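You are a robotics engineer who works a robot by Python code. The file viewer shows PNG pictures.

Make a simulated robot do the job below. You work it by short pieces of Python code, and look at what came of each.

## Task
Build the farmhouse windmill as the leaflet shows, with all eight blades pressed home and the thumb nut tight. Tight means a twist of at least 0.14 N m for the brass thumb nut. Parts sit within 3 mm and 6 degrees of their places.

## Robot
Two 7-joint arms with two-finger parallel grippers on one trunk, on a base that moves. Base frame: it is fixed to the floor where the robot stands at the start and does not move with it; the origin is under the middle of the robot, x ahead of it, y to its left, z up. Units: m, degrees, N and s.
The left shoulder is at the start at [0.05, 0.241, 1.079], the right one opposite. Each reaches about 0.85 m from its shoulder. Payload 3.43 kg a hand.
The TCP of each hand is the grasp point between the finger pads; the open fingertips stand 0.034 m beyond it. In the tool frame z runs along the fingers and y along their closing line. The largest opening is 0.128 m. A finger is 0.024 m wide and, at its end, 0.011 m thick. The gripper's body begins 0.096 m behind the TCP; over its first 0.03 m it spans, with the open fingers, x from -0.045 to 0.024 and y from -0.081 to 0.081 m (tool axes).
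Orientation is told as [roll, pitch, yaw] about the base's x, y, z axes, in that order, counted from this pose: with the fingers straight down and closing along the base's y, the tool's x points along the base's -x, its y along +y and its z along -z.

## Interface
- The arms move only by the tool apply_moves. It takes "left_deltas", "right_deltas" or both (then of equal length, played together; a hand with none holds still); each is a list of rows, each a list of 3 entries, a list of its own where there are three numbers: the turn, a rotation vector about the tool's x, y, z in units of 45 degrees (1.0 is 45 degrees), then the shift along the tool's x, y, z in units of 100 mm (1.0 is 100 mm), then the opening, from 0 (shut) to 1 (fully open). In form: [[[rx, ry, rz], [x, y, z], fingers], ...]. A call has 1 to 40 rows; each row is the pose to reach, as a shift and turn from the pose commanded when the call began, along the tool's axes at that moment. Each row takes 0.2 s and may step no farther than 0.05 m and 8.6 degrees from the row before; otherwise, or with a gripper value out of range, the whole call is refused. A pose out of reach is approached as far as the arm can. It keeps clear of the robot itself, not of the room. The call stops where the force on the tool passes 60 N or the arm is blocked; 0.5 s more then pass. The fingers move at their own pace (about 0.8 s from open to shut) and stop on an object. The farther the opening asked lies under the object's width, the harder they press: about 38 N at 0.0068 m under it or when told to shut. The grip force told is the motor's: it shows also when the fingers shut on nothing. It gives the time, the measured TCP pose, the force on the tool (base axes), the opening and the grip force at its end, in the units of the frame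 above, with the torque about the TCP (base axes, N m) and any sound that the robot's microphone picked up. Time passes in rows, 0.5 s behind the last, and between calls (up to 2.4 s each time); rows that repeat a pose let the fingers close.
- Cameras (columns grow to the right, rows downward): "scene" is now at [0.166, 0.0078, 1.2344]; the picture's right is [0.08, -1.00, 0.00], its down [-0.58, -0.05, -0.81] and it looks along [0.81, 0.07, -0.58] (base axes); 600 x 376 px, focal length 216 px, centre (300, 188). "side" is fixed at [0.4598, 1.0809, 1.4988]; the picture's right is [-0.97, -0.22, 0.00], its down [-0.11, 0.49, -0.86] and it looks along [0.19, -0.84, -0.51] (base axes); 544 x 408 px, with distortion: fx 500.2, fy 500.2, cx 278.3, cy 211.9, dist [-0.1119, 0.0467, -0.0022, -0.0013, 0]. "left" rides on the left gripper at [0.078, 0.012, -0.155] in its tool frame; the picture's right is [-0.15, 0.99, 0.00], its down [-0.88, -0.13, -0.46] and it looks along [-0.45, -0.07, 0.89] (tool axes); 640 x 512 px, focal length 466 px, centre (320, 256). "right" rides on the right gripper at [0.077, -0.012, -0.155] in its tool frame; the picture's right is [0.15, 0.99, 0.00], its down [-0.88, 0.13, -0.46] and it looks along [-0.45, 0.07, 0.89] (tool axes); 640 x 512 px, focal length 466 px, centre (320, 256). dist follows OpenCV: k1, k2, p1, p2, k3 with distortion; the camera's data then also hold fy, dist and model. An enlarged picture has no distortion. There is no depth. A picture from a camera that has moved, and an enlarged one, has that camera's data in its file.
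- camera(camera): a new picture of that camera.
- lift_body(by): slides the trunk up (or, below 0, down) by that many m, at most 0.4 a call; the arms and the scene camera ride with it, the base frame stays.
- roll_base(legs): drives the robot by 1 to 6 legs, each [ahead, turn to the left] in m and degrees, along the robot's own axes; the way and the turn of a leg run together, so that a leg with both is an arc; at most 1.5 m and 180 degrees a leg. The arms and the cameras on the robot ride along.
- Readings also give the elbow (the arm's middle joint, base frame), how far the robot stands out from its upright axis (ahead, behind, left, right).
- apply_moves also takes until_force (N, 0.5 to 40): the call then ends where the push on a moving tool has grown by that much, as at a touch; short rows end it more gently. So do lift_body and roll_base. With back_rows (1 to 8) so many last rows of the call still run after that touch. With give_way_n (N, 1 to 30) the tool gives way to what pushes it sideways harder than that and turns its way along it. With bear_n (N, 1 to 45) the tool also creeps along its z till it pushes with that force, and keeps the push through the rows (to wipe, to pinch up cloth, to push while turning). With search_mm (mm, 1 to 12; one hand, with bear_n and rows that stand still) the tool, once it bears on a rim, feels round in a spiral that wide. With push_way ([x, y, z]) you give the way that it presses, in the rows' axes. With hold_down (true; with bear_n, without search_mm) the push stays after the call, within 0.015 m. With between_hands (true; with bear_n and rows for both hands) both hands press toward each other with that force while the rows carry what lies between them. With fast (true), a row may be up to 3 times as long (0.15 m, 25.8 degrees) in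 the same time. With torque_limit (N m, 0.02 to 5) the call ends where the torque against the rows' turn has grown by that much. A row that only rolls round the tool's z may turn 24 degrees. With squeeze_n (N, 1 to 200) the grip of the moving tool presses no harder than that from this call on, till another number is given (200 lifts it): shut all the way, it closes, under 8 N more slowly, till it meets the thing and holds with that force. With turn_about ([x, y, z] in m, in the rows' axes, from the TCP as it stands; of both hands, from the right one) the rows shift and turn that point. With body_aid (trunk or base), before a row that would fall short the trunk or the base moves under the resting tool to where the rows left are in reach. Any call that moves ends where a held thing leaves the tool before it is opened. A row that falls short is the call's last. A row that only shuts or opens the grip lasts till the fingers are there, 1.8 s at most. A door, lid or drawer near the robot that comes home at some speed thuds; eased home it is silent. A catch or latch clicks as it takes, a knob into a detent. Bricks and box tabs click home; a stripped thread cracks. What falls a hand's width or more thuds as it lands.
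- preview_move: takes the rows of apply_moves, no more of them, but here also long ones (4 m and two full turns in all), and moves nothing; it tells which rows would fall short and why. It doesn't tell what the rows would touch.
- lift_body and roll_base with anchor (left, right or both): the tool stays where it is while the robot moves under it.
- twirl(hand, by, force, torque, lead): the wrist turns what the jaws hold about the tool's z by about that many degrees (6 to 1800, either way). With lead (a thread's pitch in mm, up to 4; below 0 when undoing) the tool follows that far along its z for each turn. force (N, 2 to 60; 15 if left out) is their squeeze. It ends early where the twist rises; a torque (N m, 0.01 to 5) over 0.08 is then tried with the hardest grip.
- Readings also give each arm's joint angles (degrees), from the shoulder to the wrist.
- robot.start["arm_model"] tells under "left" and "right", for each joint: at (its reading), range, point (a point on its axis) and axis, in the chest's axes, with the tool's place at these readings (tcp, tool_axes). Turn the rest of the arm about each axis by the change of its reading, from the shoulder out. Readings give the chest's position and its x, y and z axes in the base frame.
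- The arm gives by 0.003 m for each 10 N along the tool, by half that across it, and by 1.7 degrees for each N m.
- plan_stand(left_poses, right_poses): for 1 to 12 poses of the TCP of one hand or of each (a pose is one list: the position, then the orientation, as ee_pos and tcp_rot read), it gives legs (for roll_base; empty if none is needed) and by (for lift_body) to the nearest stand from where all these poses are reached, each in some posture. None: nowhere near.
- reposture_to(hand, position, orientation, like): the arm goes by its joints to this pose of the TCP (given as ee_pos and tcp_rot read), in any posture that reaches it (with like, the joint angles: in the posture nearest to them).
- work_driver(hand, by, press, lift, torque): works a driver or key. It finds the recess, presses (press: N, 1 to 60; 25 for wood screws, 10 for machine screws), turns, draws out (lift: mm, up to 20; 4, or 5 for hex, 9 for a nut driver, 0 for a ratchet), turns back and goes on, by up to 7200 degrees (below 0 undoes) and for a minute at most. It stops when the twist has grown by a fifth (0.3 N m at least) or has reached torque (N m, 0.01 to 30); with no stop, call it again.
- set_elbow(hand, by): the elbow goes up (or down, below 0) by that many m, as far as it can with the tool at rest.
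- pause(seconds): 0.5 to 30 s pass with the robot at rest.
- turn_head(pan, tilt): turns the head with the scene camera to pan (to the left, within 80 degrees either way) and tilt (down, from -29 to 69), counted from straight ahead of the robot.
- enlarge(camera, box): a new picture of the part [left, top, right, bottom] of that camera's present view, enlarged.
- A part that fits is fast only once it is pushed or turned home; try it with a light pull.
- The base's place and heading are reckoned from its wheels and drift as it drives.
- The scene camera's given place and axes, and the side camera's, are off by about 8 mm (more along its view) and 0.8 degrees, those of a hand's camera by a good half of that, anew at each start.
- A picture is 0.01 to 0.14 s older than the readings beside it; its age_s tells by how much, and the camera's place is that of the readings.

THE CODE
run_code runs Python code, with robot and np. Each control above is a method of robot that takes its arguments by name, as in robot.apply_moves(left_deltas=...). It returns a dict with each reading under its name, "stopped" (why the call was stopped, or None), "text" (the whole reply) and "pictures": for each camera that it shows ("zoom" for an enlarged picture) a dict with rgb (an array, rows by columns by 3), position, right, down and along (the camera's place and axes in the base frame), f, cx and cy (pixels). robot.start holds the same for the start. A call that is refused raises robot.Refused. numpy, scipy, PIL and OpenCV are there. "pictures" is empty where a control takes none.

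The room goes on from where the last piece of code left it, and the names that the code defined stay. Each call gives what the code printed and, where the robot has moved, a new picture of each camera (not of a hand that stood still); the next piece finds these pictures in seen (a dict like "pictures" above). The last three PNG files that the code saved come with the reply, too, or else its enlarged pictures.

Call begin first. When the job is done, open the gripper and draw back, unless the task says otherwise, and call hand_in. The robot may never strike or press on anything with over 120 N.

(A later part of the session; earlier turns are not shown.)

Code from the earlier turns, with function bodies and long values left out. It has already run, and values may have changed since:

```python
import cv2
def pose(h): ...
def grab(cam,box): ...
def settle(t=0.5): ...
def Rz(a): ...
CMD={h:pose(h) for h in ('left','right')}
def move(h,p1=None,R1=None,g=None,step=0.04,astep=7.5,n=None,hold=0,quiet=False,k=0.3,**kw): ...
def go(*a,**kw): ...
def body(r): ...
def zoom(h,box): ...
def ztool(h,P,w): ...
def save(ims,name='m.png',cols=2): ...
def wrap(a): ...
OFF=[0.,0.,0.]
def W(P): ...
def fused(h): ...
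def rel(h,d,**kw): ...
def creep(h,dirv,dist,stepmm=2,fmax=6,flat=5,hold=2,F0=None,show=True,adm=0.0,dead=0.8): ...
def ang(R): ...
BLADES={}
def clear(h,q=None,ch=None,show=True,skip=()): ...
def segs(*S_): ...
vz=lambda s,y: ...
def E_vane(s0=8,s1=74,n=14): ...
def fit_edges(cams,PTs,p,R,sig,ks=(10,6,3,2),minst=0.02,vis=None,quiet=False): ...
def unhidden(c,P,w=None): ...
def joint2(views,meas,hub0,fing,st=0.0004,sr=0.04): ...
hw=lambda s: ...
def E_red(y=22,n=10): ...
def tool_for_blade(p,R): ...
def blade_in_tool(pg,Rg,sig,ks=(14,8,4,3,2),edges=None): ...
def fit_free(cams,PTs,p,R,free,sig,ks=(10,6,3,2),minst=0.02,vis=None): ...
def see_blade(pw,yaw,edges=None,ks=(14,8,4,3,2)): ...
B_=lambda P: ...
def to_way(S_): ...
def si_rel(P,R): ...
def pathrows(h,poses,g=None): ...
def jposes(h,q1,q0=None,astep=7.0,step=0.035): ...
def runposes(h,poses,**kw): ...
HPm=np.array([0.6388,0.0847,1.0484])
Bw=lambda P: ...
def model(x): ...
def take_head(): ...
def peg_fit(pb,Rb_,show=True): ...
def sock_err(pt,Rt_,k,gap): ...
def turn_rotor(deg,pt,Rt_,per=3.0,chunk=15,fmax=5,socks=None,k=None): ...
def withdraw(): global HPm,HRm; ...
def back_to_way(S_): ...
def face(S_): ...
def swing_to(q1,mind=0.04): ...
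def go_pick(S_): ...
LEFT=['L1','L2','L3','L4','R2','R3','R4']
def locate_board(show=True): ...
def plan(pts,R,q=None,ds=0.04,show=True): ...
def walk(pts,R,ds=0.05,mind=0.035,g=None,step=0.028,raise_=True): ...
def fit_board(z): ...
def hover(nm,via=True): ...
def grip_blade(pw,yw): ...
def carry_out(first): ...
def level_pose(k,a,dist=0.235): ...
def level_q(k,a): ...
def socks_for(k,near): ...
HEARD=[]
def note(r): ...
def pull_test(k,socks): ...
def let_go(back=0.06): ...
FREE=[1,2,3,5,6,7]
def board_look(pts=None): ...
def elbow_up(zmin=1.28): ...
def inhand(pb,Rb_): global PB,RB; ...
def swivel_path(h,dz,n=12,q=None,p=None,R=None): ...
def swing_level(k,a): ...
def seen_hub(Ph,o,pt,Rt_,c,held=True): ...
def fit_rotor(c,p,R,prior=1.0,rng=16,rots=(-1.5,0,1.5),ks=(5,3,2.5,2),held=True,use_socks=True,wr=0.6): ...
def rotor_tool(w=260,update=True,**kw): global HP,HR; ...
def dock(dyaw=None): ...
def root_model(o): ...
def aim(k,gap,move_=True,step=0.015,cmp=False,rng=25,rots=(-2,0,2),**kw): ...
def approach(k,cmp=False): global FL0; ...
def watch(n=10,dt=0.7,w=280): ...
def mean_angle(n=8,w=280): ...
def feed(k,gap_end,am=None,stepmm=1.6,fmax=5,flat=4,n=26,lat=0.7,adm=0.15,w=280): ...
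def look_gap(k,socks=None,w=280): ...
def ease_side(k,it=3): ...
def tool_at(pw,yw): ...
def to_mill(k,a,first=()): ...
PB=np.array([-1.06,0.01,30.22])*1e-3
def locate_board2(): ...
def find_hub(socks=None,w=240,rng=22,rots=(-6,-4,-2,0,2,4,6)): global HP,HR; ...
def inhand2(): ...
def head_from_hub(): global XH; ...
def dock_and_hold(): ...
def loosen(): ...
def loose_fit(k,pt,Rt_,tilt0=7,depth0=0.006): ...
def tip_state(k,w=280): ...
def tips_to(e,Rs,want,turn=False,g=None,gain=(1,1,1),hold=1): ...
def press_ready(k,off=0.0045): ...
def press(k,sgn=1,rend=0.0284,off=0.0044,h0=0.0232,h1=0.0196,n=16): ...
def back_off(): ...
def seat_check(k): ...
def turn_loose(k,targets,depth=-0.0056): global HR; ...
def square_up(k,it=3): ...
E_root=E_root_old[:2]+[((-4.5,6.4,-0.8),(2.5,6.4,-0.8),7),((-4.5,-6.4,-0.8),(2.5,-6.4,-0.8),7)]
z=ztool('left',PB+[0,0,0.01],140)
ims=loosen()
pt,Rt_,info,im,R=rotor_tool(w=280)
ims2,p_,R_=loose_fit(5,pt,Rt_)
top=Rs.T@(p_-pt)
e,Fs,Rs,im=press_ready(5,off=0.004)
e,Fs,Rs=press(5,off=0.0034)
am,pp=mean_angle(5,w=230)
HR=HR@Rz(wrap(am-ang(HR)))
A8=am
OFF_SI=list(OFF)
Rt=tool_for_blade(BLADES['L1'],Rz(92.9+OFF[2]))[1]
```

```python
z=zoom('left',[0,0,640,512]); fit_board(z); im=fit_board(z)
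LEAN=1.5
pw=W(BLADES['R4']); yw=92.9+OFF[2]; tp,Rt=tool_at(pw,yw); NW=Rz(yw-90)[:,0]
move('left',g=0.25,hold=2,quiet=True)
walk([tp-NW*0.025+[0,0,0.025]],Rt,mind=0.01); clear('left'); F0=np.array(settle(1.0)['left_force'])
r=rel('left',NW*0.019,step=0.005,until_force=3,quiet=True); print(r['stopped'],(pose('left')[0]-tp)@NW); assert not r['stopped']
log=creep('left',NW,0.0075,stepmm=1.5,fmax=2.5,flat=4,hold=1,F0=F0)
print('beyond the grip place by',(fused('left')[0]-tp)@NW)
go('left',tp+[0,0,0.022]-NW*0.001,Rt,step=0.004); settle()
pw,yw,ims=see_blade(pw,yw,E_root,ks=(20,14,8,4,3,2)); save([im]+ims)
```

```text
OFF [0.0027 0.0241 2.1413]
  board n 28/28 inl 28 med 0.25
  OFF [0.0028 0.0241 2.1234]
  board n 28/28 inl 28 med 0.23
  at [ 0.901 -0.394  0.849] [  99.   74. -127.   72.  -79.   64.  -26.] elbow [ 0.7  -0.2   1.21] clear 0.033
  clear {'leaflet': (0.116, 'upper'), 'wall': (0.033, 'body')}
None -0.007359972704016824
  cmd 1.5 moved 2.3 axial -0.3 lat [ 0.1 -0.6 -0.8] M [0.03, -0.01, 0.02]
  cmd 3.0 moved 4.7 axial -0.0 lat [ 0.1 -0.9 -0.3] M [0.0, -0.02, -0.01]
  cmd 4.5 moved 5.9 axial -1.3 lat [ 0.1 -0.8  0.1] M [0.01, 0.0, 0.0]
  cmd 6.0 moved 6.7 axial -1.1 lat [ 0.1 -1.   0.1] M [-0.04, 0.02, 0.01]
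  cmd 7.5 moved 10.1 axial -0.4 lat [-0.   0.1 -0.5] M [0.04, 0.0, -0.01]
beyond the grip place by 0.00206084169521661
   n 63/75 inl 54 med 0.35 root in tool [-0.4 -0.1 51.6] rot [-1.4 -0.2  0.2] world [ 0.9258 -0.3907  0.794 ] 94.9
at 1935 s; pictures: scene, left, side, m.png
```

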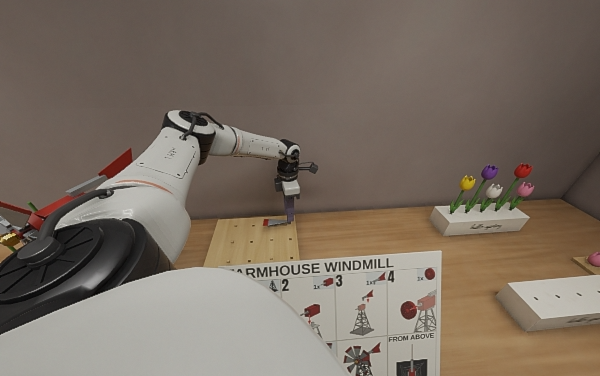

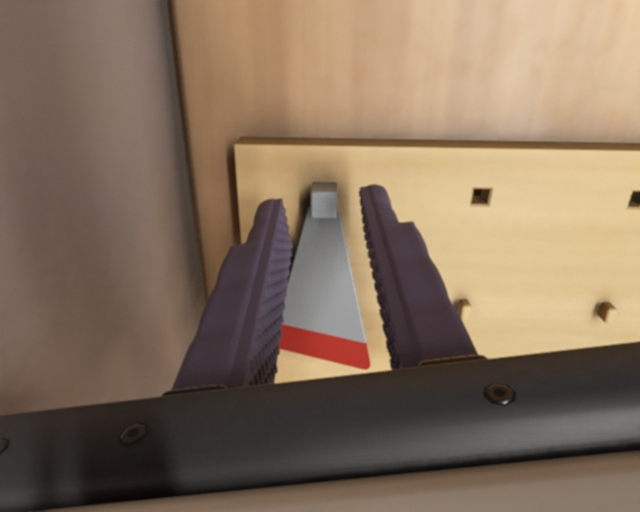

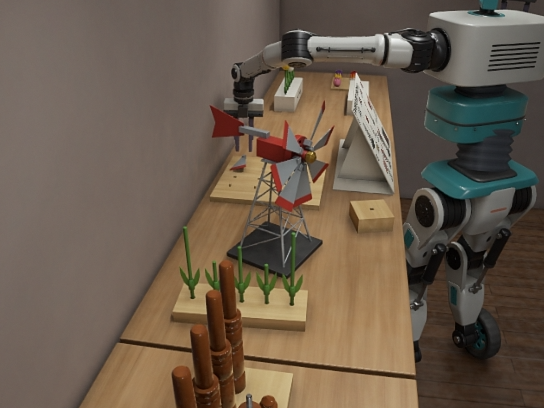

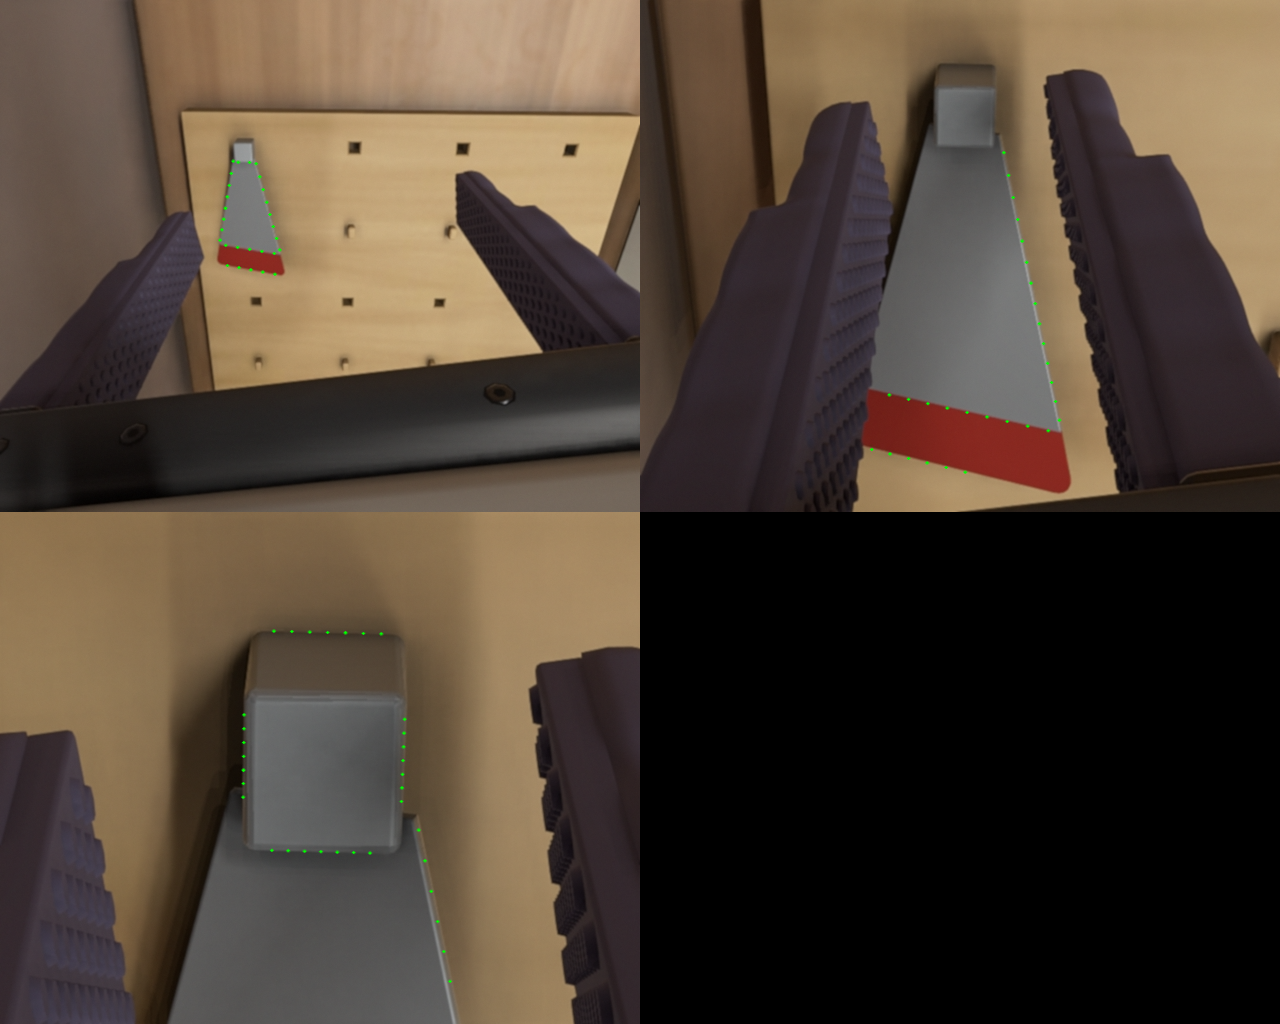

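```python
LEAN=1.2; PBT=np.array([-0.0008,0,0.0304])
pb,Rb_,ims2=grip_blade(pw,yw); RB0=Rb_.copy(); ims3=inhand(pb,Rb_); save(ims2+ims3); LEFT.remove('R4')
```

```text
servo err mm [ 0.1  0.8 -0.2] deg [-0.21  0.24  0.1 ]
   n 51/75 inl 51 med 0.23 root in tool [-0.1  0.1 30.2] rot [-0.9 -0.3  0.1] world [ 0.9259 -0.3907  0.794 ] 94.9
  servo err mm [ 0.1 -0.1  0.1] deg [ 0.07 -0.1   0.19]
   n 49/75 inl 49 med 0.28 root in tool [-1.3 -0.3 30.5] rot [-1.3 -0.2  0.2] world [ 0.9262 -0.3902  0.794 ] 94.9
  before closing F [-0.2 -0.2 -0.6]
  width 0.0136 F [-0.6 -0.8 -0.8]
  pull [np.float64(1.2), np.float64(1.0), np.float64(0.7), np.float64(0.6), np.float64(0.9), np.float64(0.8)]
  in hand n 47/57 inl 44 med 0.24 [-0.89  0.07 30.47] rot [-1.5  0.1 -0.4] tip [-0.85  0.77 57.46] w 0.0136
at 1952 s; pictures: scene, left, side, m.png
```

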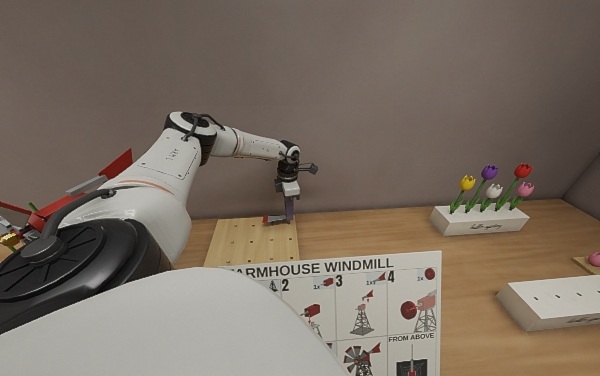

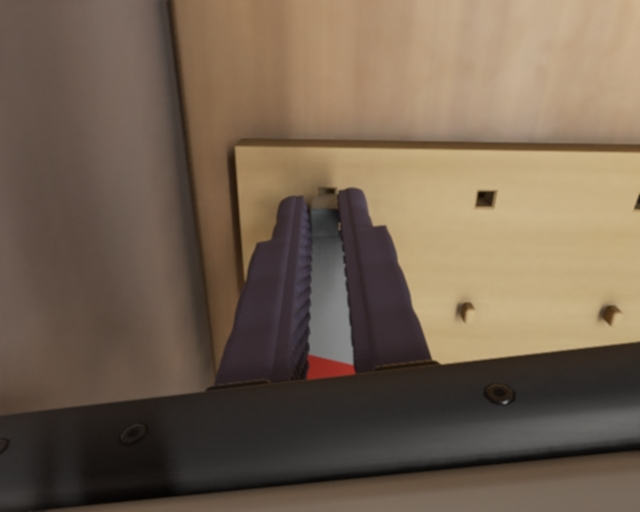

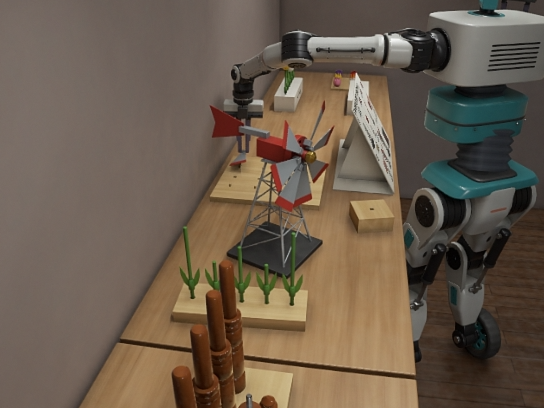

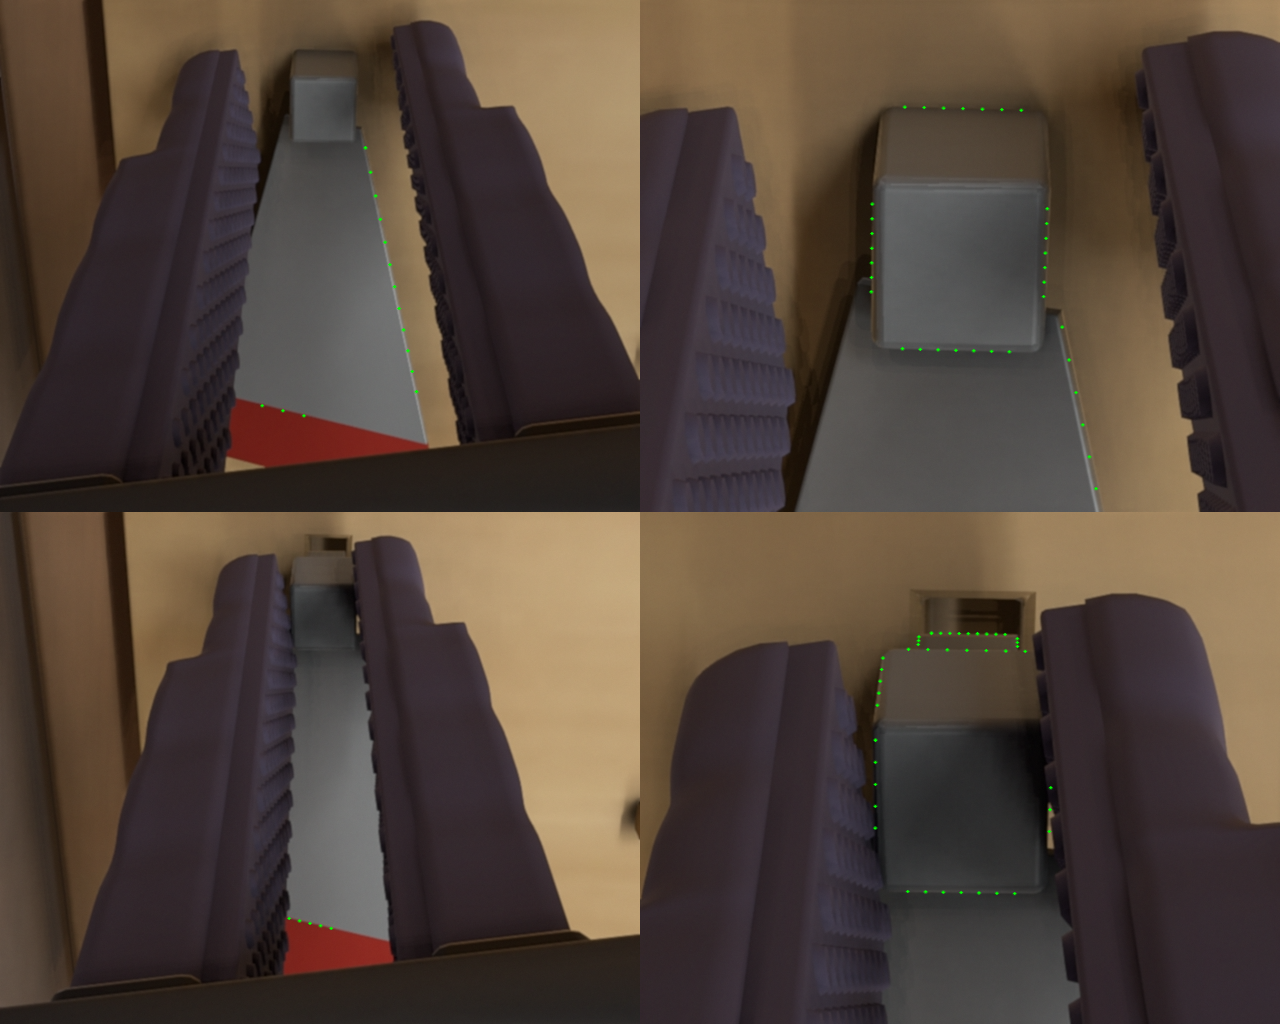

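```python
p0,Rt=CMD['left']; go('left',p0+[0,0,0.02]-NW*0.003,Rt,step=0.01); go('left',p0+[0,0,0.05]-NW*0.03,Rt,step=0.015)
dy=to_mill(1,A8,[W([0.82,-0.45,0.96])])
```

```text
at [ 0.832 -0.421  0.96 ] [ 112.   83. -115.   94.  -89.   86.  -10.] elbow [ 0.69 -0.16  1.22] clear 0.102
  at [ 0.754 -0.474  1.04 ] [ 118.   78. -109.  106.  -83.   96.    8.] elbow [ 0.69 -0.18  1.24] clear 0.131
  at [ 0.697 -0.546  1.135] [ 125.   60. -104.  100.  -72.  103.   19.] elbow [ 0.7  -0.26  1.3 ] clear 0.145
  clear {}
  back -0.267 in 0.132
base [0.0261, -0.162, -56.1] chest [0.0245, -0.1608, 1.2044] travel [-0.375, 0.026] stopped None
base [0.0234, -0.1612, 44.5] chest [0.0245, -0.1608, 1.2044] travel [-0.375, 0.026] stopped None
  elbow [-0.1556, 0.2944, 1.3853] [144.7, 45.8, -120.6, 110.0, -52.9, 90.1, 33.2]
  clear {}
  level q [  79.   42. -107.  130.  -45.  -32.  127.] blade tip robot x min 0.287 y min -0.129 z 1.05 1.18
  swing clearance 0.181
  q [ 114.   42. -119.  121.  -38.   20.   76.] elbow [-0.0795, 0.3408, 1.2889] w 0.0135
  level q [  78.   42. -107.  129.  -45.  -32.  127.] blade tip robot x min 0.301 y min -0.131 z 1.09 1.18
  swing clearance 0.131
  q [ 59.  44. -86. 129. -29. -23. 101.] elbow [-0.1029, 0.3309, 1.0818] w 0.0135
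  hub score 0.109 s20/20 r157/159 rms 0.29 shift [-2.5  3.6  1.2] rot [-0.7  0.7  0.5] dyaw 2.0
  in hand n 48/57 inl 46 med 0.53 [-0.74  0.03 30.47] rot [-1.5  0.  -0.8] tip [-0.74  0.73 57.46] w 0.0135
at 1982 s; pictures: scene, right, left, side, m.png
```

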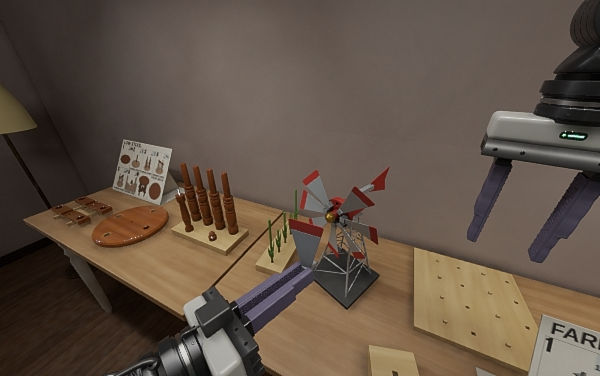

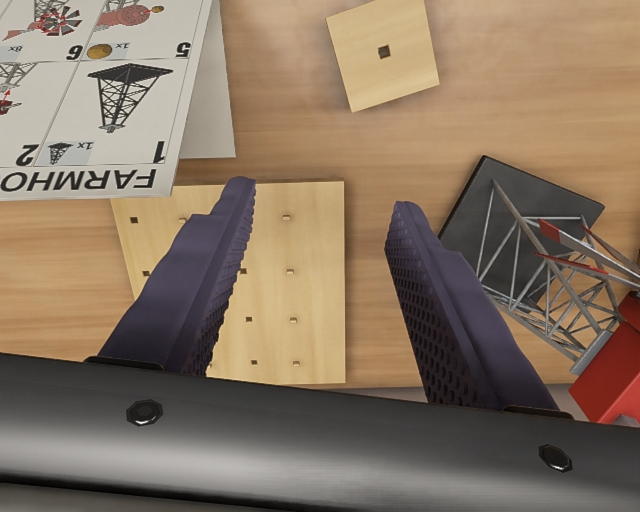

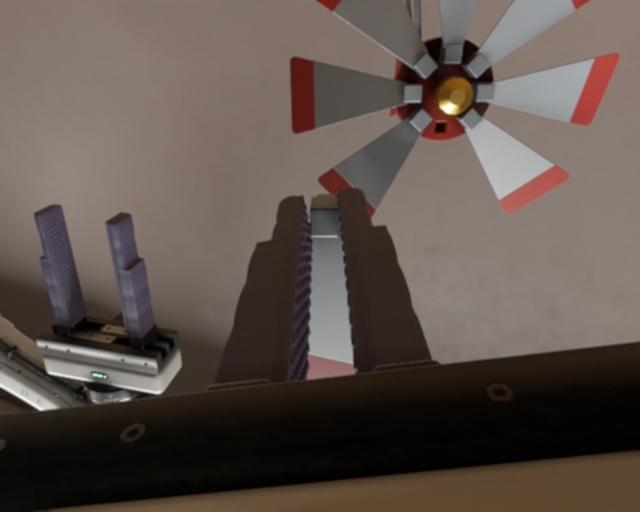

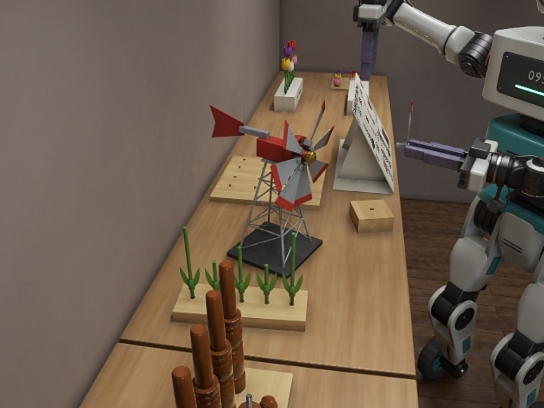

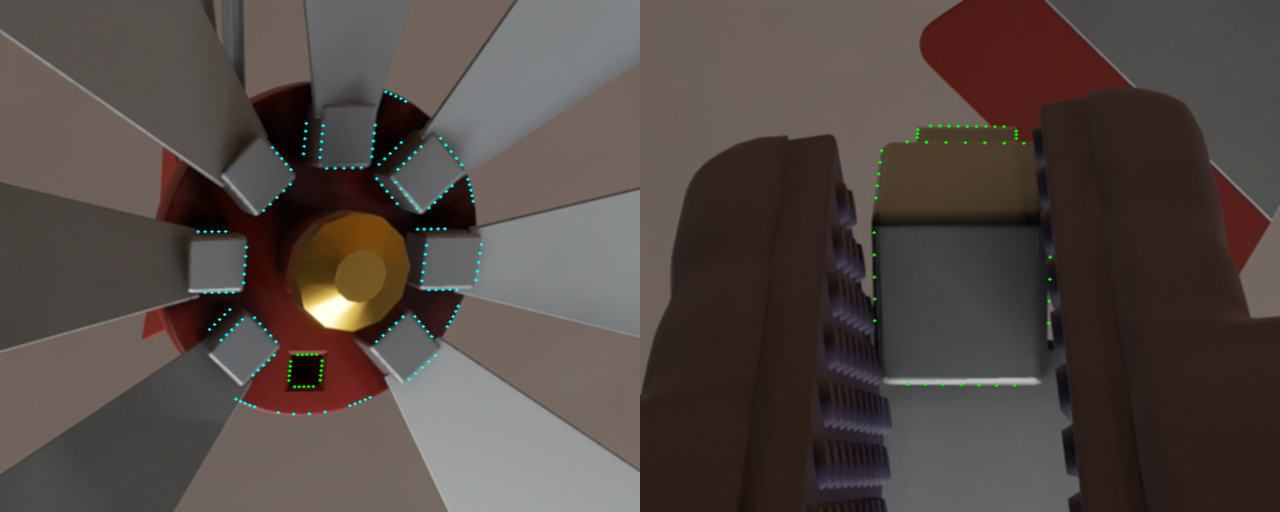

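```python
body(robot.lift_body(by=0.014)); p0,R0_=CMD['left']; go('left',p0-[0,0,0.014],R0_); elbow_up(1.17)
dock_and_hold(); approach(1)
```

```text
base [0.0234, -0.1612, 44.5] chest [0.0245, -0.1598, 1.2163] travel [-0.389, 0.012] stopped None
  elbow [-0.0663, 0.3494, 1.1694] [80.8, 40.4, -112.0, 128.3, -49.7, -35.0, 131.7]
  clear {}
  OFF [-0.0069  0.0151  0.6   ]
base [0.0208, -0.1616, 47.4] chest [0.0259, -0.1621, 1.2169] travel [-0.387, 0.014] stopped None
base [0.115, -0.0631, 47.4] chest [0.1148, -0.0623, 1.2172] travel [-0.387, 0.014] stopped None
[ 0.1148 -0.0623 47.2573] [ 0.1158 -0.0649 41.1   ]
  hub score 0.110 s20/20 r159/159 rms 0.29 shift [-0.2  1.4 -0.2] rot [-0.4  1.4  0.5] dyaw 1.6
  OFF [-0.0071  0.0165  0.6   ]
  head guess [  0.6874   0.0802   1.0642 -18.6501]
fit n=88 inl=86 med=0.19
head [  0.6881   0.08     1.0652 -18.6192]
  servo err mm [-0.   0.3  0.4] deg [-0.15 -0.15  0.1 ]
  right width 0.0357
  right net force [-1.2  0.5  3.9] M [-0.15, 0.02, 0.02]
  OFF [-0.0038  0.0166  1.2808]
  head vs guess [ 0.7 -0.2  1.   0. ] [-65.2  -0.  -18.8]
  hub score 0.109 s20/20 r169/169 rms 0.31 ang -42.3 | peg radial,tang,gap [  3.5   32.43 147.93] rot [ 5.27  0.34 -0.48]
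  hub score 0.108 s20/20 r184/184 rms 0.33 ang -42.2 | peg radial,tang,gap [ 0.81 -0.1  57.13] rot [ 0.19 -0.05 -0.38]
  hub score 0.105 s15/15 r170/170 rms 0.34 ang -42.2 | peg radial,tang,gap [-1.04 -0.83 28.74] rot [-0.06  0.18  0.35]
  hub score 0.106 s5/5 r170/171 rms 0.33 ang -42.1 | peg radial,tang,gap [ 0.22 -0.25 13.53] rot [-0.18 -0.08 -0.4 ]
  hub score 0.105 s0/0 r168/168 rms 0.35 ang -42.1 | peg radial,tang,gap [-0.24  0.9   5.58] rot [ 0.01 -0.28  0.29]
  F [ 1.  -0.3  0.8] [79.1, 14.4, -106.2, 103.7, -45.9, -30.1, 135.9]
at 2015 s; pictures: scene, right, left, side, h.png, m.png
```

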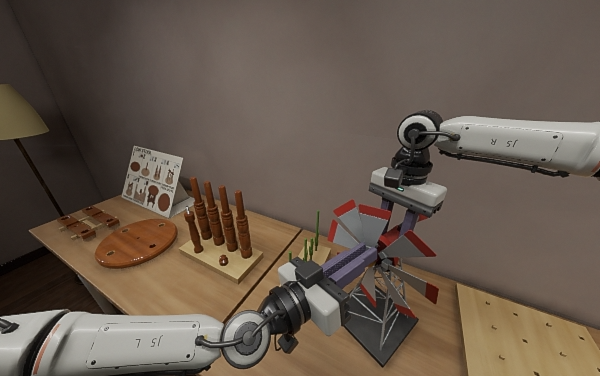

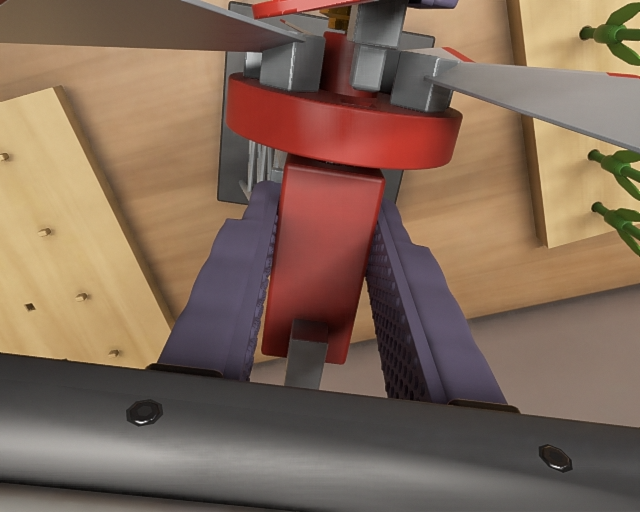

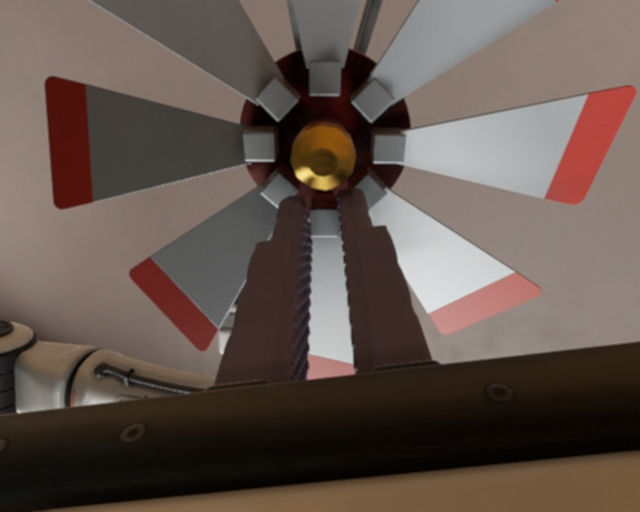

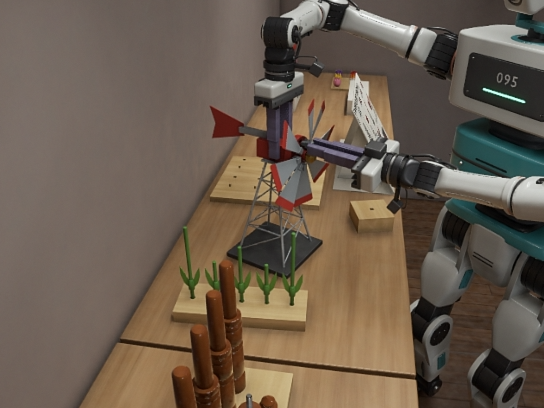

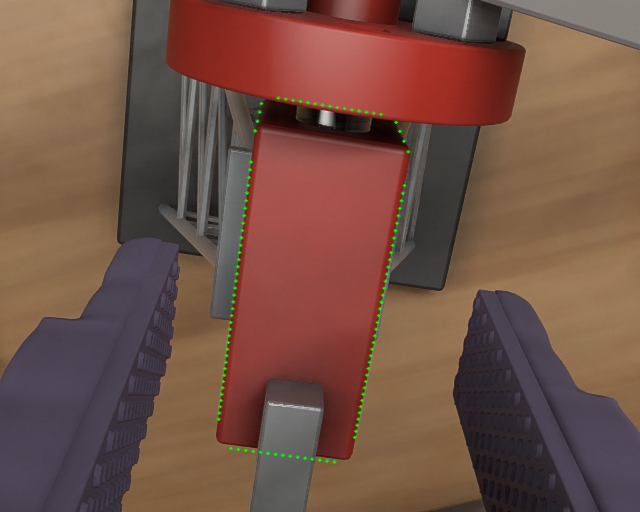

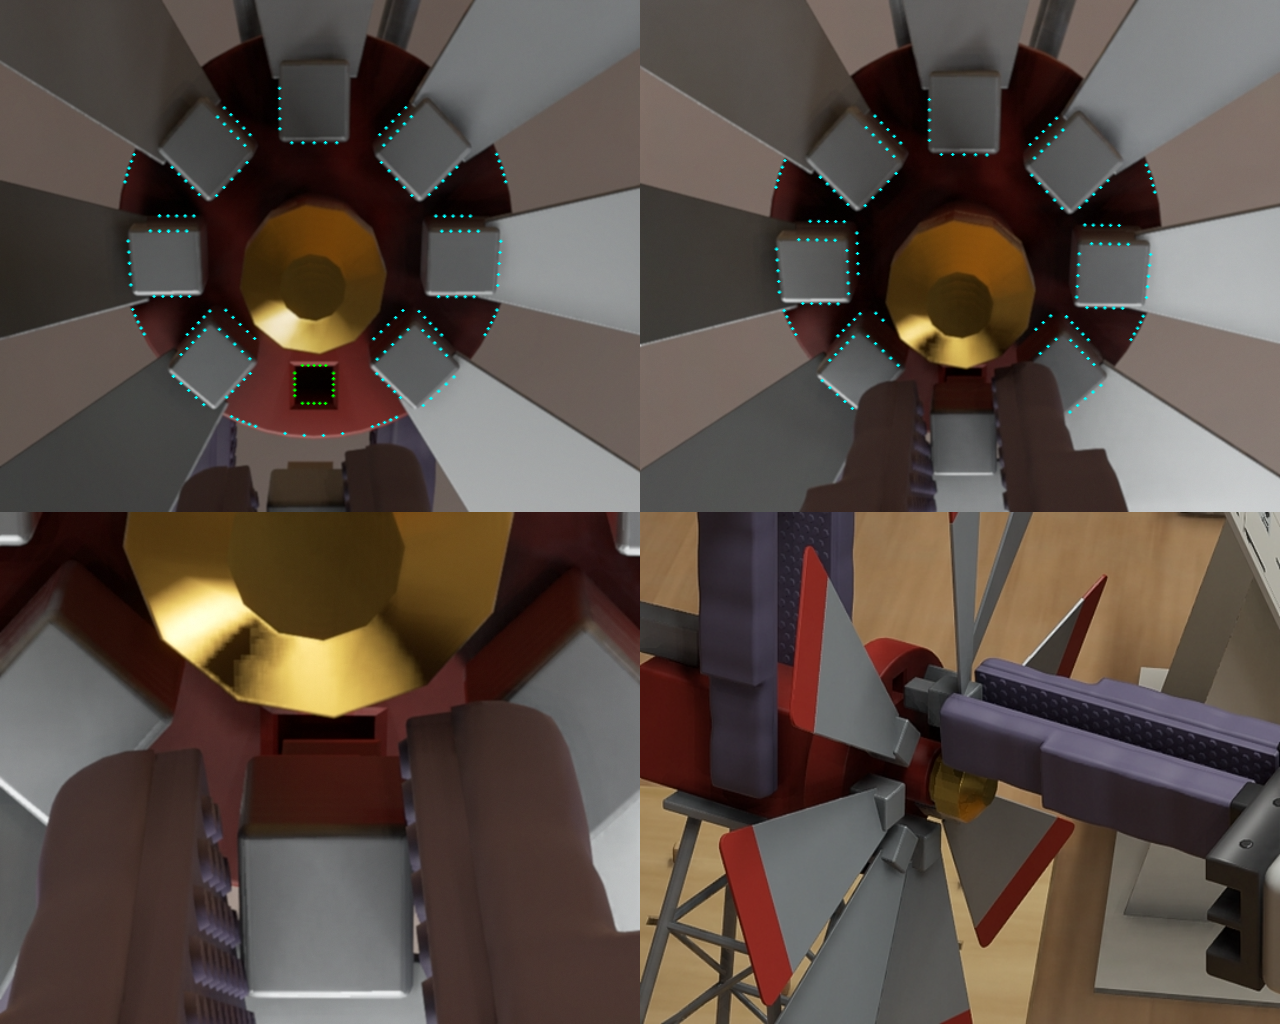

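```python
FL0=np.mean([settle(0.6)['left_force'] for i in range(3)],0)
am,pp=mean_angle(5); HEARD.clear()
e,Ft,im=feed(1,-0.0058,am=am,fmax=2.5,stepmm=1.4); print(HEARD)
z=ztool('left',PB+[0,0,0.01],140); zd=grab('side',[285,125,325,165]); save([z['rgb'],cv2.resize(zd['rgb'],(640,512))])
```

```text
angles [-42.  -42.  -42.  -41.9 -42. ]
  peg [-0.2  1.   5.7] rot [-0.1 -0.2  0.1] ang -41.9 F tool [ 0.2 -0.   1.4] R ax 0.1 w 0.0135  s1/1 r168/168 rms 0.33
  peg [1.  0.2 3.6] rot [ 0.  -0.2  0.1] ang -41.9 F tool [-0.5  0.1 -0.4] R ax -0.8 w 0.0135  s0/1 r168/170 rms 0.35
  peg [-0.5  0.1  2.3] rot [ 0.1 -0.1  0.1] ang -42.0 F tool [-0.8 -0.4  0.8] R ax -1.0 w 0.0135  s0/0 r167/167 rms 0.36
  peg [-0.2 -0.6  0.5] rot [ 0.1 -0.1  0.2] ang -42.0 F tool [-0.8  0.2  0. ] R ax -0.5 w 0.0135  s0/0 r160/161 rms 0.36
  peg [ 0.  -0.2  1.7] rot [ 0.  -0.2  0.1] ang -41.9 F tool [-1.   0.1  0.7] R ax -0.3 w 0.0135  s0/0 r162/163 rms 0.36
  peg [0.1 0.5 1.3] rot [ 0.1 -0.1  0.1] ang -41.9 F tool [-1.   0.7  0.8] R ax -1.5 w 0.0135  s0/0 r167/167 rms 0.36
  peg [0.2 0.4 0.1] rot [ 0.1 -0.1  0. ] ang -41.9 F tool [-0.4  0.   0.2] R ax -1.6 w 0.0135  s0/0 r168/168 rms 0.35
  peg [ 0.2  0.3 -1.4] rot [ 0.2 -0.1 -0.4] ang -41.4 F tool [ 0.1 -0.   0.1] R ax -0.5 w 0.0135  s0/0 r162/163 rms 0.36
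  peg [-0.4  0.4 -2.4] rot [ 0.1 -0.1 -0.4] ang -41.4 F tool [-0.1  0.3 -0.3] R ax -0.9 w 0.0135  s0/0 r167/167 rms 0.37
  peg [-0.3  0.4 -3.4] rot [ 0.  -0.1 -0. ] ang -41.8 F tool [-0.5  0.3  0.7] R ax -1.5 w 0.0135  s0/0 r167/167 rms 0.37
  peg [-0.4  0.3 -5.1] rot [ 0.2 -0.1  0.7] ang -42.5 F tool [-2.2  0.9  0.6] R ax -0.3 w 0.0135  s0/0 r165/166 rms 0.39
  peg [-0.3  0.  -5.8] rot [ 0.2 -0.3 -0.7] ang -41.1 F tool [-1.   0.1 -0.2] R ax -0.4 w 0.0135  s0/0 r159/161 rms 0.36
[]
at 2031 s; pictures: scene, left, side, m.png
```

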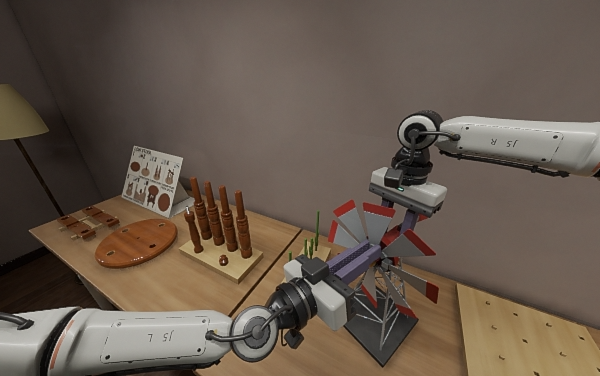

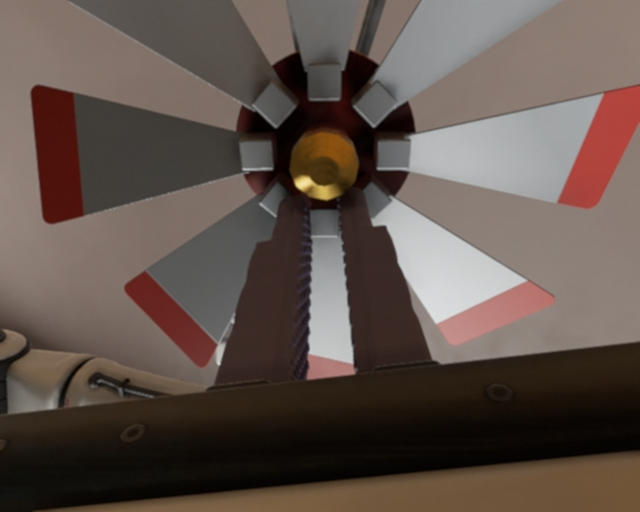

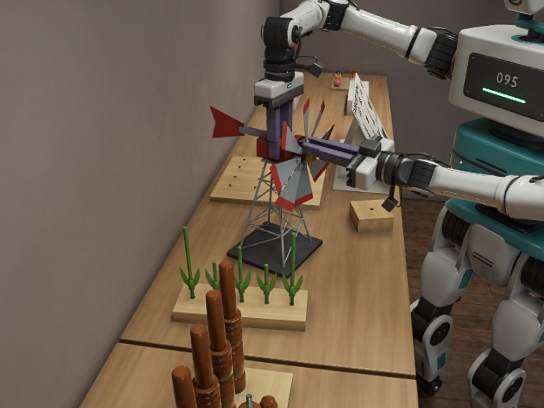

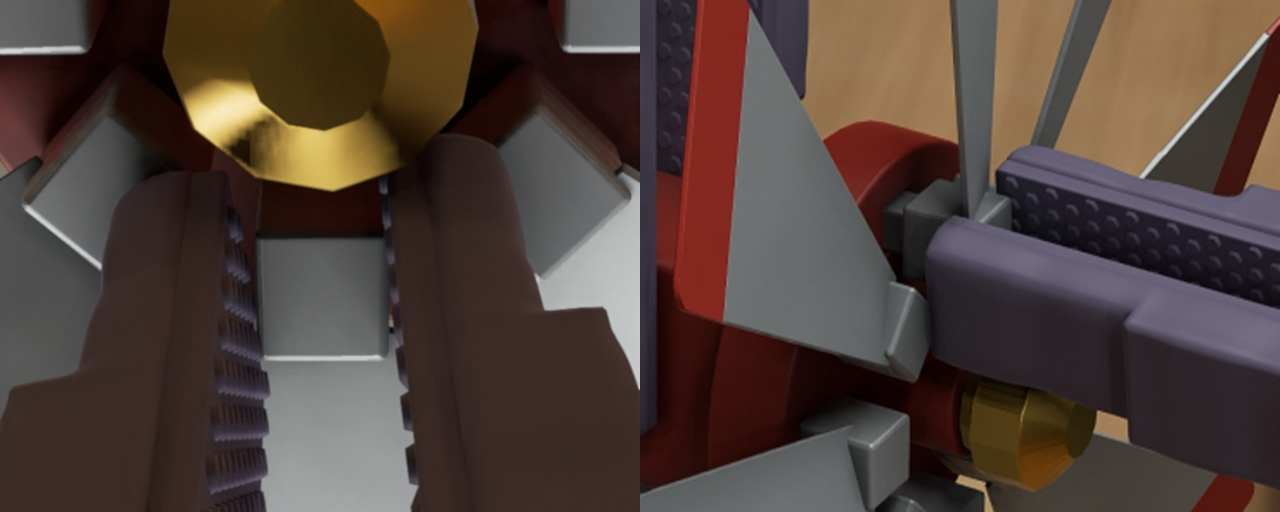

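```python
for tg in ([-64,-87],[-110,-133],[-156,-179],[158,135]):
    e,Ft,pt,Rt_,im=turn_loose(1,tg,depth=-0.0059); square_up(1,3)
e,Ft,im=feed(1,-0.0075,fmax=2.4,stepmm=0.5,n=6); print(ang(HR))
z=ztool('left',PB+[0,0,0.01],140); save([im,z['rgb']])
```

```text
peg [-0.3  0.  -5.9] rot [ 0.3 -0.2 -0.7] ang -41.1 F tool [-1.5 -0.1 -0.2] hub [-64.5  -1.5 -18.1]  s0/0 r166/166 rms 0.36
  turned -12.0 F [-0.8 -0.2  0.4] M [-0.01, 0.0, 0.02] q [  84.   11. -110.  103.  -44.  -33.  128.]
  turned -22.9 F [0.5 1.2 0.4] M [0.01, 0.04, 0.03] q [  87.    9. -113.  103.  -44.  -36.  119.]
  peg [ 0.1 -0.  -6. ] rot [ 0.4 -0.4 -2.2] ang -62.5 F tool [ 1.1  0.7 -0.1] hub [-64.4  -1.  -18.4]  s0/0 r164/166 rms 0.37
  turned -12.0 F [-0.7 -0.1  0.4] M [-0.03, 0.0, -0.01] q [  90.    7. -117.  103.  -44.  -40.  111.]
  turned -24.0 F [-0.2  0.9 -0.1] M [-0.01, 0.0, 0.06] q [  93.    4. -121.  104.  -43.  -44.  102.]
  turned -24.5 F [0.  0.5 0.8] M [-0.02, 0.02, -0.02] q [  93.    5. -121.  104.  -43.  -43.  102.]
  peg [ 0.1 -0.  -5.4] rot [-0.5 -0.7 -0.2] ang -88.9 F tool [-0.5  0.2 -0.5] hub [-63.9  -0.8 -18.6]  s0/0 r151/165 rms 0.32
  peg [ 0.1 -0.1 -5.5] rot [-0.6 -0.9 -0.5] ang -88.7 F tool [-0.1  0.4  0.5] hub [-64.1  -0.9 -18.7]  s0/0 r151/165 rms 0.30
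  peg [ 0.1 -0.1 -5.5] rot [-0.6 -0.9 -0.5] ang -88.6 F tool [-0.1  0.6 -0.3] hub [-64.1  -0.9 -18.7]  s0/0 r154/165 rms 0.32
  turned -12.0 F [-1.   0.5 -0.2] M [-0.03, 0.02, 0.05] q [  97.    2. -125.  104.  -41.  -47.   93.]
  turned -21.4 F [0.2 0.4 0.6] M [-0.03, -0.03, 0.05] q [  98.   -1. -128.  104.  -41.  -50.   87.]
  peg [ 0.2 -0.1 -5.5] rot [-0.2 -0.4 -0.2] ang -110.3 F tool [ 0.6  1.2 -0.3] hub [-64.   -1.  -18.6]  s0/0 r155/167 rms 0.31
  turned -12.0 F [0.5 0.1 0.7] M [-0.01, 0.0, 0.04] q [ 100.   -2. -129.  104.  -40.  -51.   76.]
  turned -22.7 F [-1.7  1.1  0.8] M [-0.01, -0.06, 0.05] q [  99.   -3. -129.  104.  -40.  -52.   65.]
  peg [-0.3 -0.1 -5.3] rot [-0.1 -0.4 -1.8] ang -131.4 F tool [ 0.1  0.6 -0.8] hub [-63.9  -1.6 -18.9]  s0/0 r160/166 rms 0.34
  peg [ 0.1 -0.  -5.3] rot [-0.3 -0.5 -0.6] ang -132.5 F tool [ 0.6  1.6 -1.6] hub [-64.5  -1.7 -19.1]  s0/0 r153/166 rms 0.33
  peg [ 0.2 -0.1 -5.3] rot [-0.3 -0.6 -0.7] ang -132.5 F tool [ 0.7  0.2 -0. ] hub [-64.5  -1.6 -19.2]  s0/0 r154/166 rms 0.31
  peg [ 0.2 -0.1 -5.3] rot [-0.4 -0.6 -0.7] ang -132.4 F tool [ 1.1  1.5 -0.9] hub [-64.5  -1.7 -19.1]  s0/0 r157/165 rms 0.30
  turned -12.0 F [-2.1  2.3  1.4] M [0.01, -0.05, 0.03] q [  97.   -3. -129.  103.  -40.  -52.   52.]
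  turned -23.6 F [ 0.4 -1.3  0.7] M [0.02, -0.04, -0.02] q [  95.   -2. -129.  102.  -41.  -51.   38.]
  peg [ 0.  -0.3 -5. ] rot [-0.8 -0.9 -0.8] ang -156.2 F tool [-0.4  1.   1.2] hub [-64.6  -1.4 -19.4]  s0/0 r162/165 rms 0.38
  peg [ 0.1 -0.3 -5.4] rot [-0.8 -0.9  0.9] ang -157.9 F tool [-0.1  1.7 -1.2] hub [-63.8  -1.2 -19. ]  s0/0 r160/165 rms 0.37
  turned -12.0 F [-0.4  0.8  1.4] M [-0.01, -0.07, 0.03] q [  93.   -1. -127.  102.  -41.  -50.   25.]
  turned -21.1 F [-0.5  0.2  1.6] M [-0.03, -0.04, -0.02] q [  92.   -1. -128.  101.  -42.  -50.   16.]
  peg [-0.2 -0.3 -4.9] rot [-1.4 -2.1  0.3] ang -178.3 F tool [ 0.7  0.7 -0.3] hub [-63.4  -1.1 -17.8]  s0/0 r152/157 rms 0.45
  peg [ 0.1 -0.2 -5.2] rot [-1.4 -2.2  0.9] ang -178.9 F tool [-0.1  1.3 -1.7] hub [-63.7  -0.8 -18.3]  s0/0 r157/161 rms 0.44
  peg [ 0.2 -0.1 -5.4] rot [-1.4 -2.3  1. ] ang -179.0 F tool [ 0.5  0.4 -1.2] hub [-63.9  -1.1 -18.2]  s0/0 r156/159 rms 0.45
  peg [ 0.2  0.1 -5.7] rot [-0.8 -0.9  2.1] ang 179.4 F tool [ 1.4  1.3 -2.3] hub [-63.7  -1.2 -18.3]  s0/0 r160/166 rms 0.43
  peg [ 0.3  0.2 -5.7] rot [-0.  -0.3  0.9] ang 179.3 F tool [ 1.8 -0.5 -2.8] hub [-63.5  -1.4 -18.3]  s0/0 r159/165 rms 0.43
  peg [ 0.2  0.2 -6. ] rot [ 0.  -0.2  0.8] ang 179.4 F tool [ 1.5 -0.2 -1.3] hub [-63.5  -1.2 -17.8]  s0/0 r161/164 rms 0.44
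  turned -12.0 F [-0.6  0.   0.6] M [-0.02, -0.05, -0.02] q [  89.   -1. -128.   98.  -46.  -53.    3.]
  turned -21.4 F [-0.3  0.5  0.8] M [-0.04, -0.07, -0.03] q [  89.   -1. -128.   99.  -45.  -53.   -6.]
  peg [ 0.5 -0.3 -5.9] rot [-0.5 -1.  -0.8] ang 159.6 F tool [ 1.1 -0.3 -0.1] hub [-64.5  -0.8 -18.2]  s0/0 r158/166 rms 0.40
  turned -12.0 F [-3.5 -0.1 -0.5] M [0.02, 0.03, -0.1] q [  89.   -1. -128.   97.  -47.  -52.  -17.]
  turned -24.0 F [-1.8  1.4  0.3] M [-0.04, 0.03, -0.01] q [  87.    0. -127.   97.  -48.  -52.  -30.]
  turned -24.6 F [-0.7 -0.4  0.5] M [-0.01, -0.02, -0.08] q [  87.    0. -128.   96.  -49.  -52.  -30.]
  peg [ 0.4 -0.  -5.9] rot [-0.5 -1.1  1.7] ang 132.5 F tool [ 1.4 -0.6 -1.1] hub [-64.4  -2.3 -18.2]  s0/0 r157/165 rms 0.40
  peg [ 0.2  0.  -5.5] rot [-0.9 -0.7  1.1] ang 133.2 F tool [-0.9  0.7  0.6] hub [-64.6  -1.9 -17.3]  s0/0 r156/164 rms 0.41
  peg [ 0.1 -0.  -5.5] rot [-0.9 -0.6  1.2] ang 133.1 F tool [-0.  -0.2 -0.8] hub [-64.5  -1.8 -17.5]  s0/0 r156/166 rms 0.40
  peg [ 0.1  0.2 -6.1] rot [-0.1 -0.7  1. ] ang 132.6 F tool [-0.  -0.3 -1.1] hub [-64.6  -1.5 -17.8]  s0/0 r154/166 rms 0.38
  peg [ 0.1  0.2 -6.1] rot [-0.1 -0.8  1. ] ang 132.6 F tool [ 0.2 -1.  -1.1] R ax -0.1 w 0.0135  s0/0 r153/165 rms 0.38
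  peg [ 0.1  0.2 -6.1] rot [-0.1 -0.8  0.9] ang 132.7 F tool [-0.2 -0.3 -1.3] R ax -1.3 w 0.0135  s0/0 r154/164 rms 0.39
  peg [ 0.1  0.2 -6.1] rot [-0.1 -0.8  0.8] ang 132.8 F tool [-0.7 -1.  -1.8] R ax -0.7 w 0.0135  s0/0 r154/164 rms 0.39
  peg [ 0.1  0.3 -6.3] rot [ 0.  -0.8  0.8] ang 132.7 F tool [-0.5  0.1 -2.2] R ax -0.7 w 0.0135  s0/0 r153/165 rms 0.37
  peg [ 0.1  0.3 -6.3] rot [ 0.  -0.8  0.8] ang 132.7 F tool [ 0.5  0.3 -2.5] R ax -0.1 w 0.0135  s0/0 r154/164 rms 0.38
132.6789190750842
at 2084 s; pictures: scene, left, side, m.png
```

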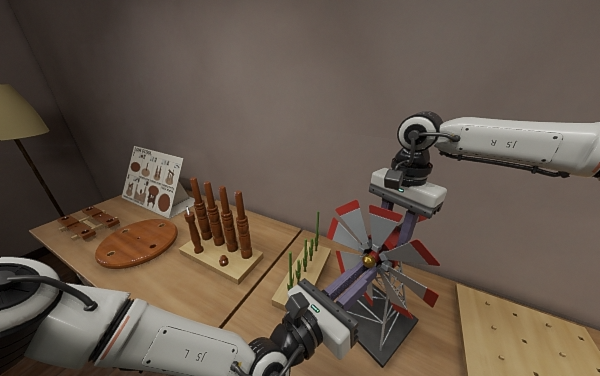

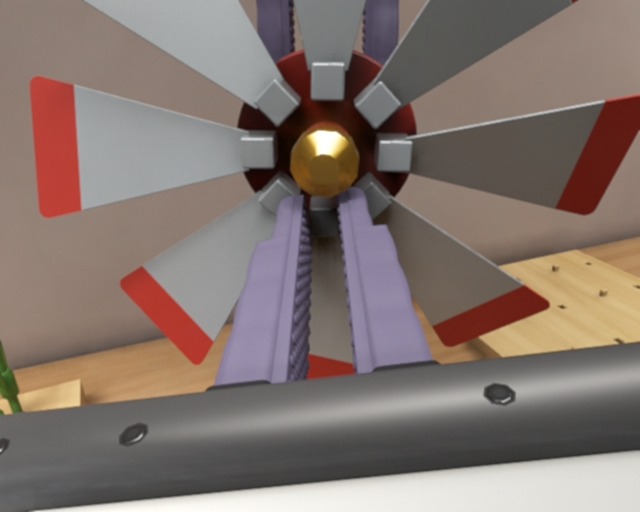

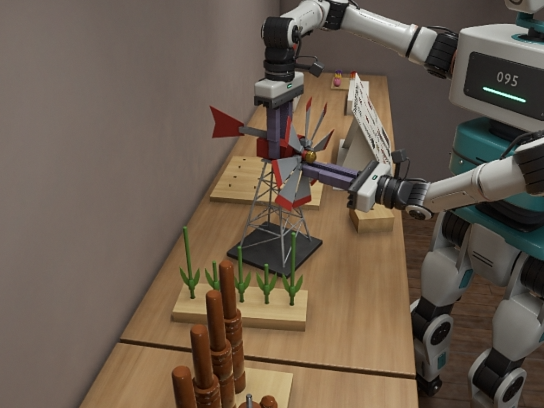

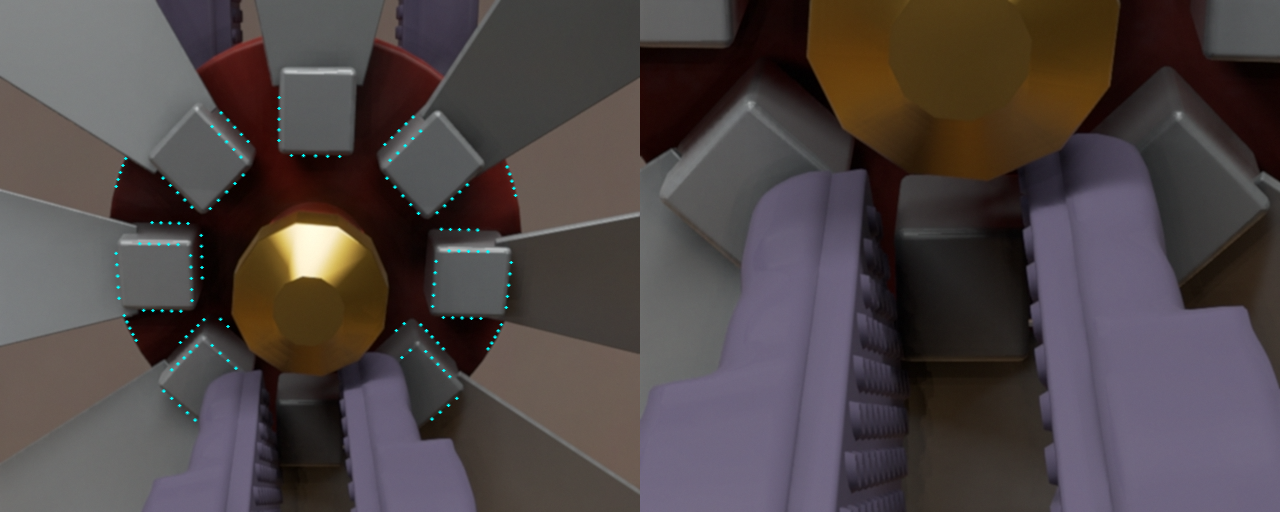

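```python
ims=loosen(); pt,Rt_,info,im,R=rotor_tool(w=280); ims2,p_,R_=loose_fit(1,pt,Rt_)
print(FREE)
```

```text
loose n 37/43 inl 36 med 0.23 tip [-0.5  0.1 -4.7] top [ 2.4  0.1 22.2] rot [0.1 6.1 0.4] root top in tool z 33.7
[1]
at 2085 s; pictures: scene, left, side, 3279_zoom.png, 3280_zoom.png, 3281_zoom.png
```

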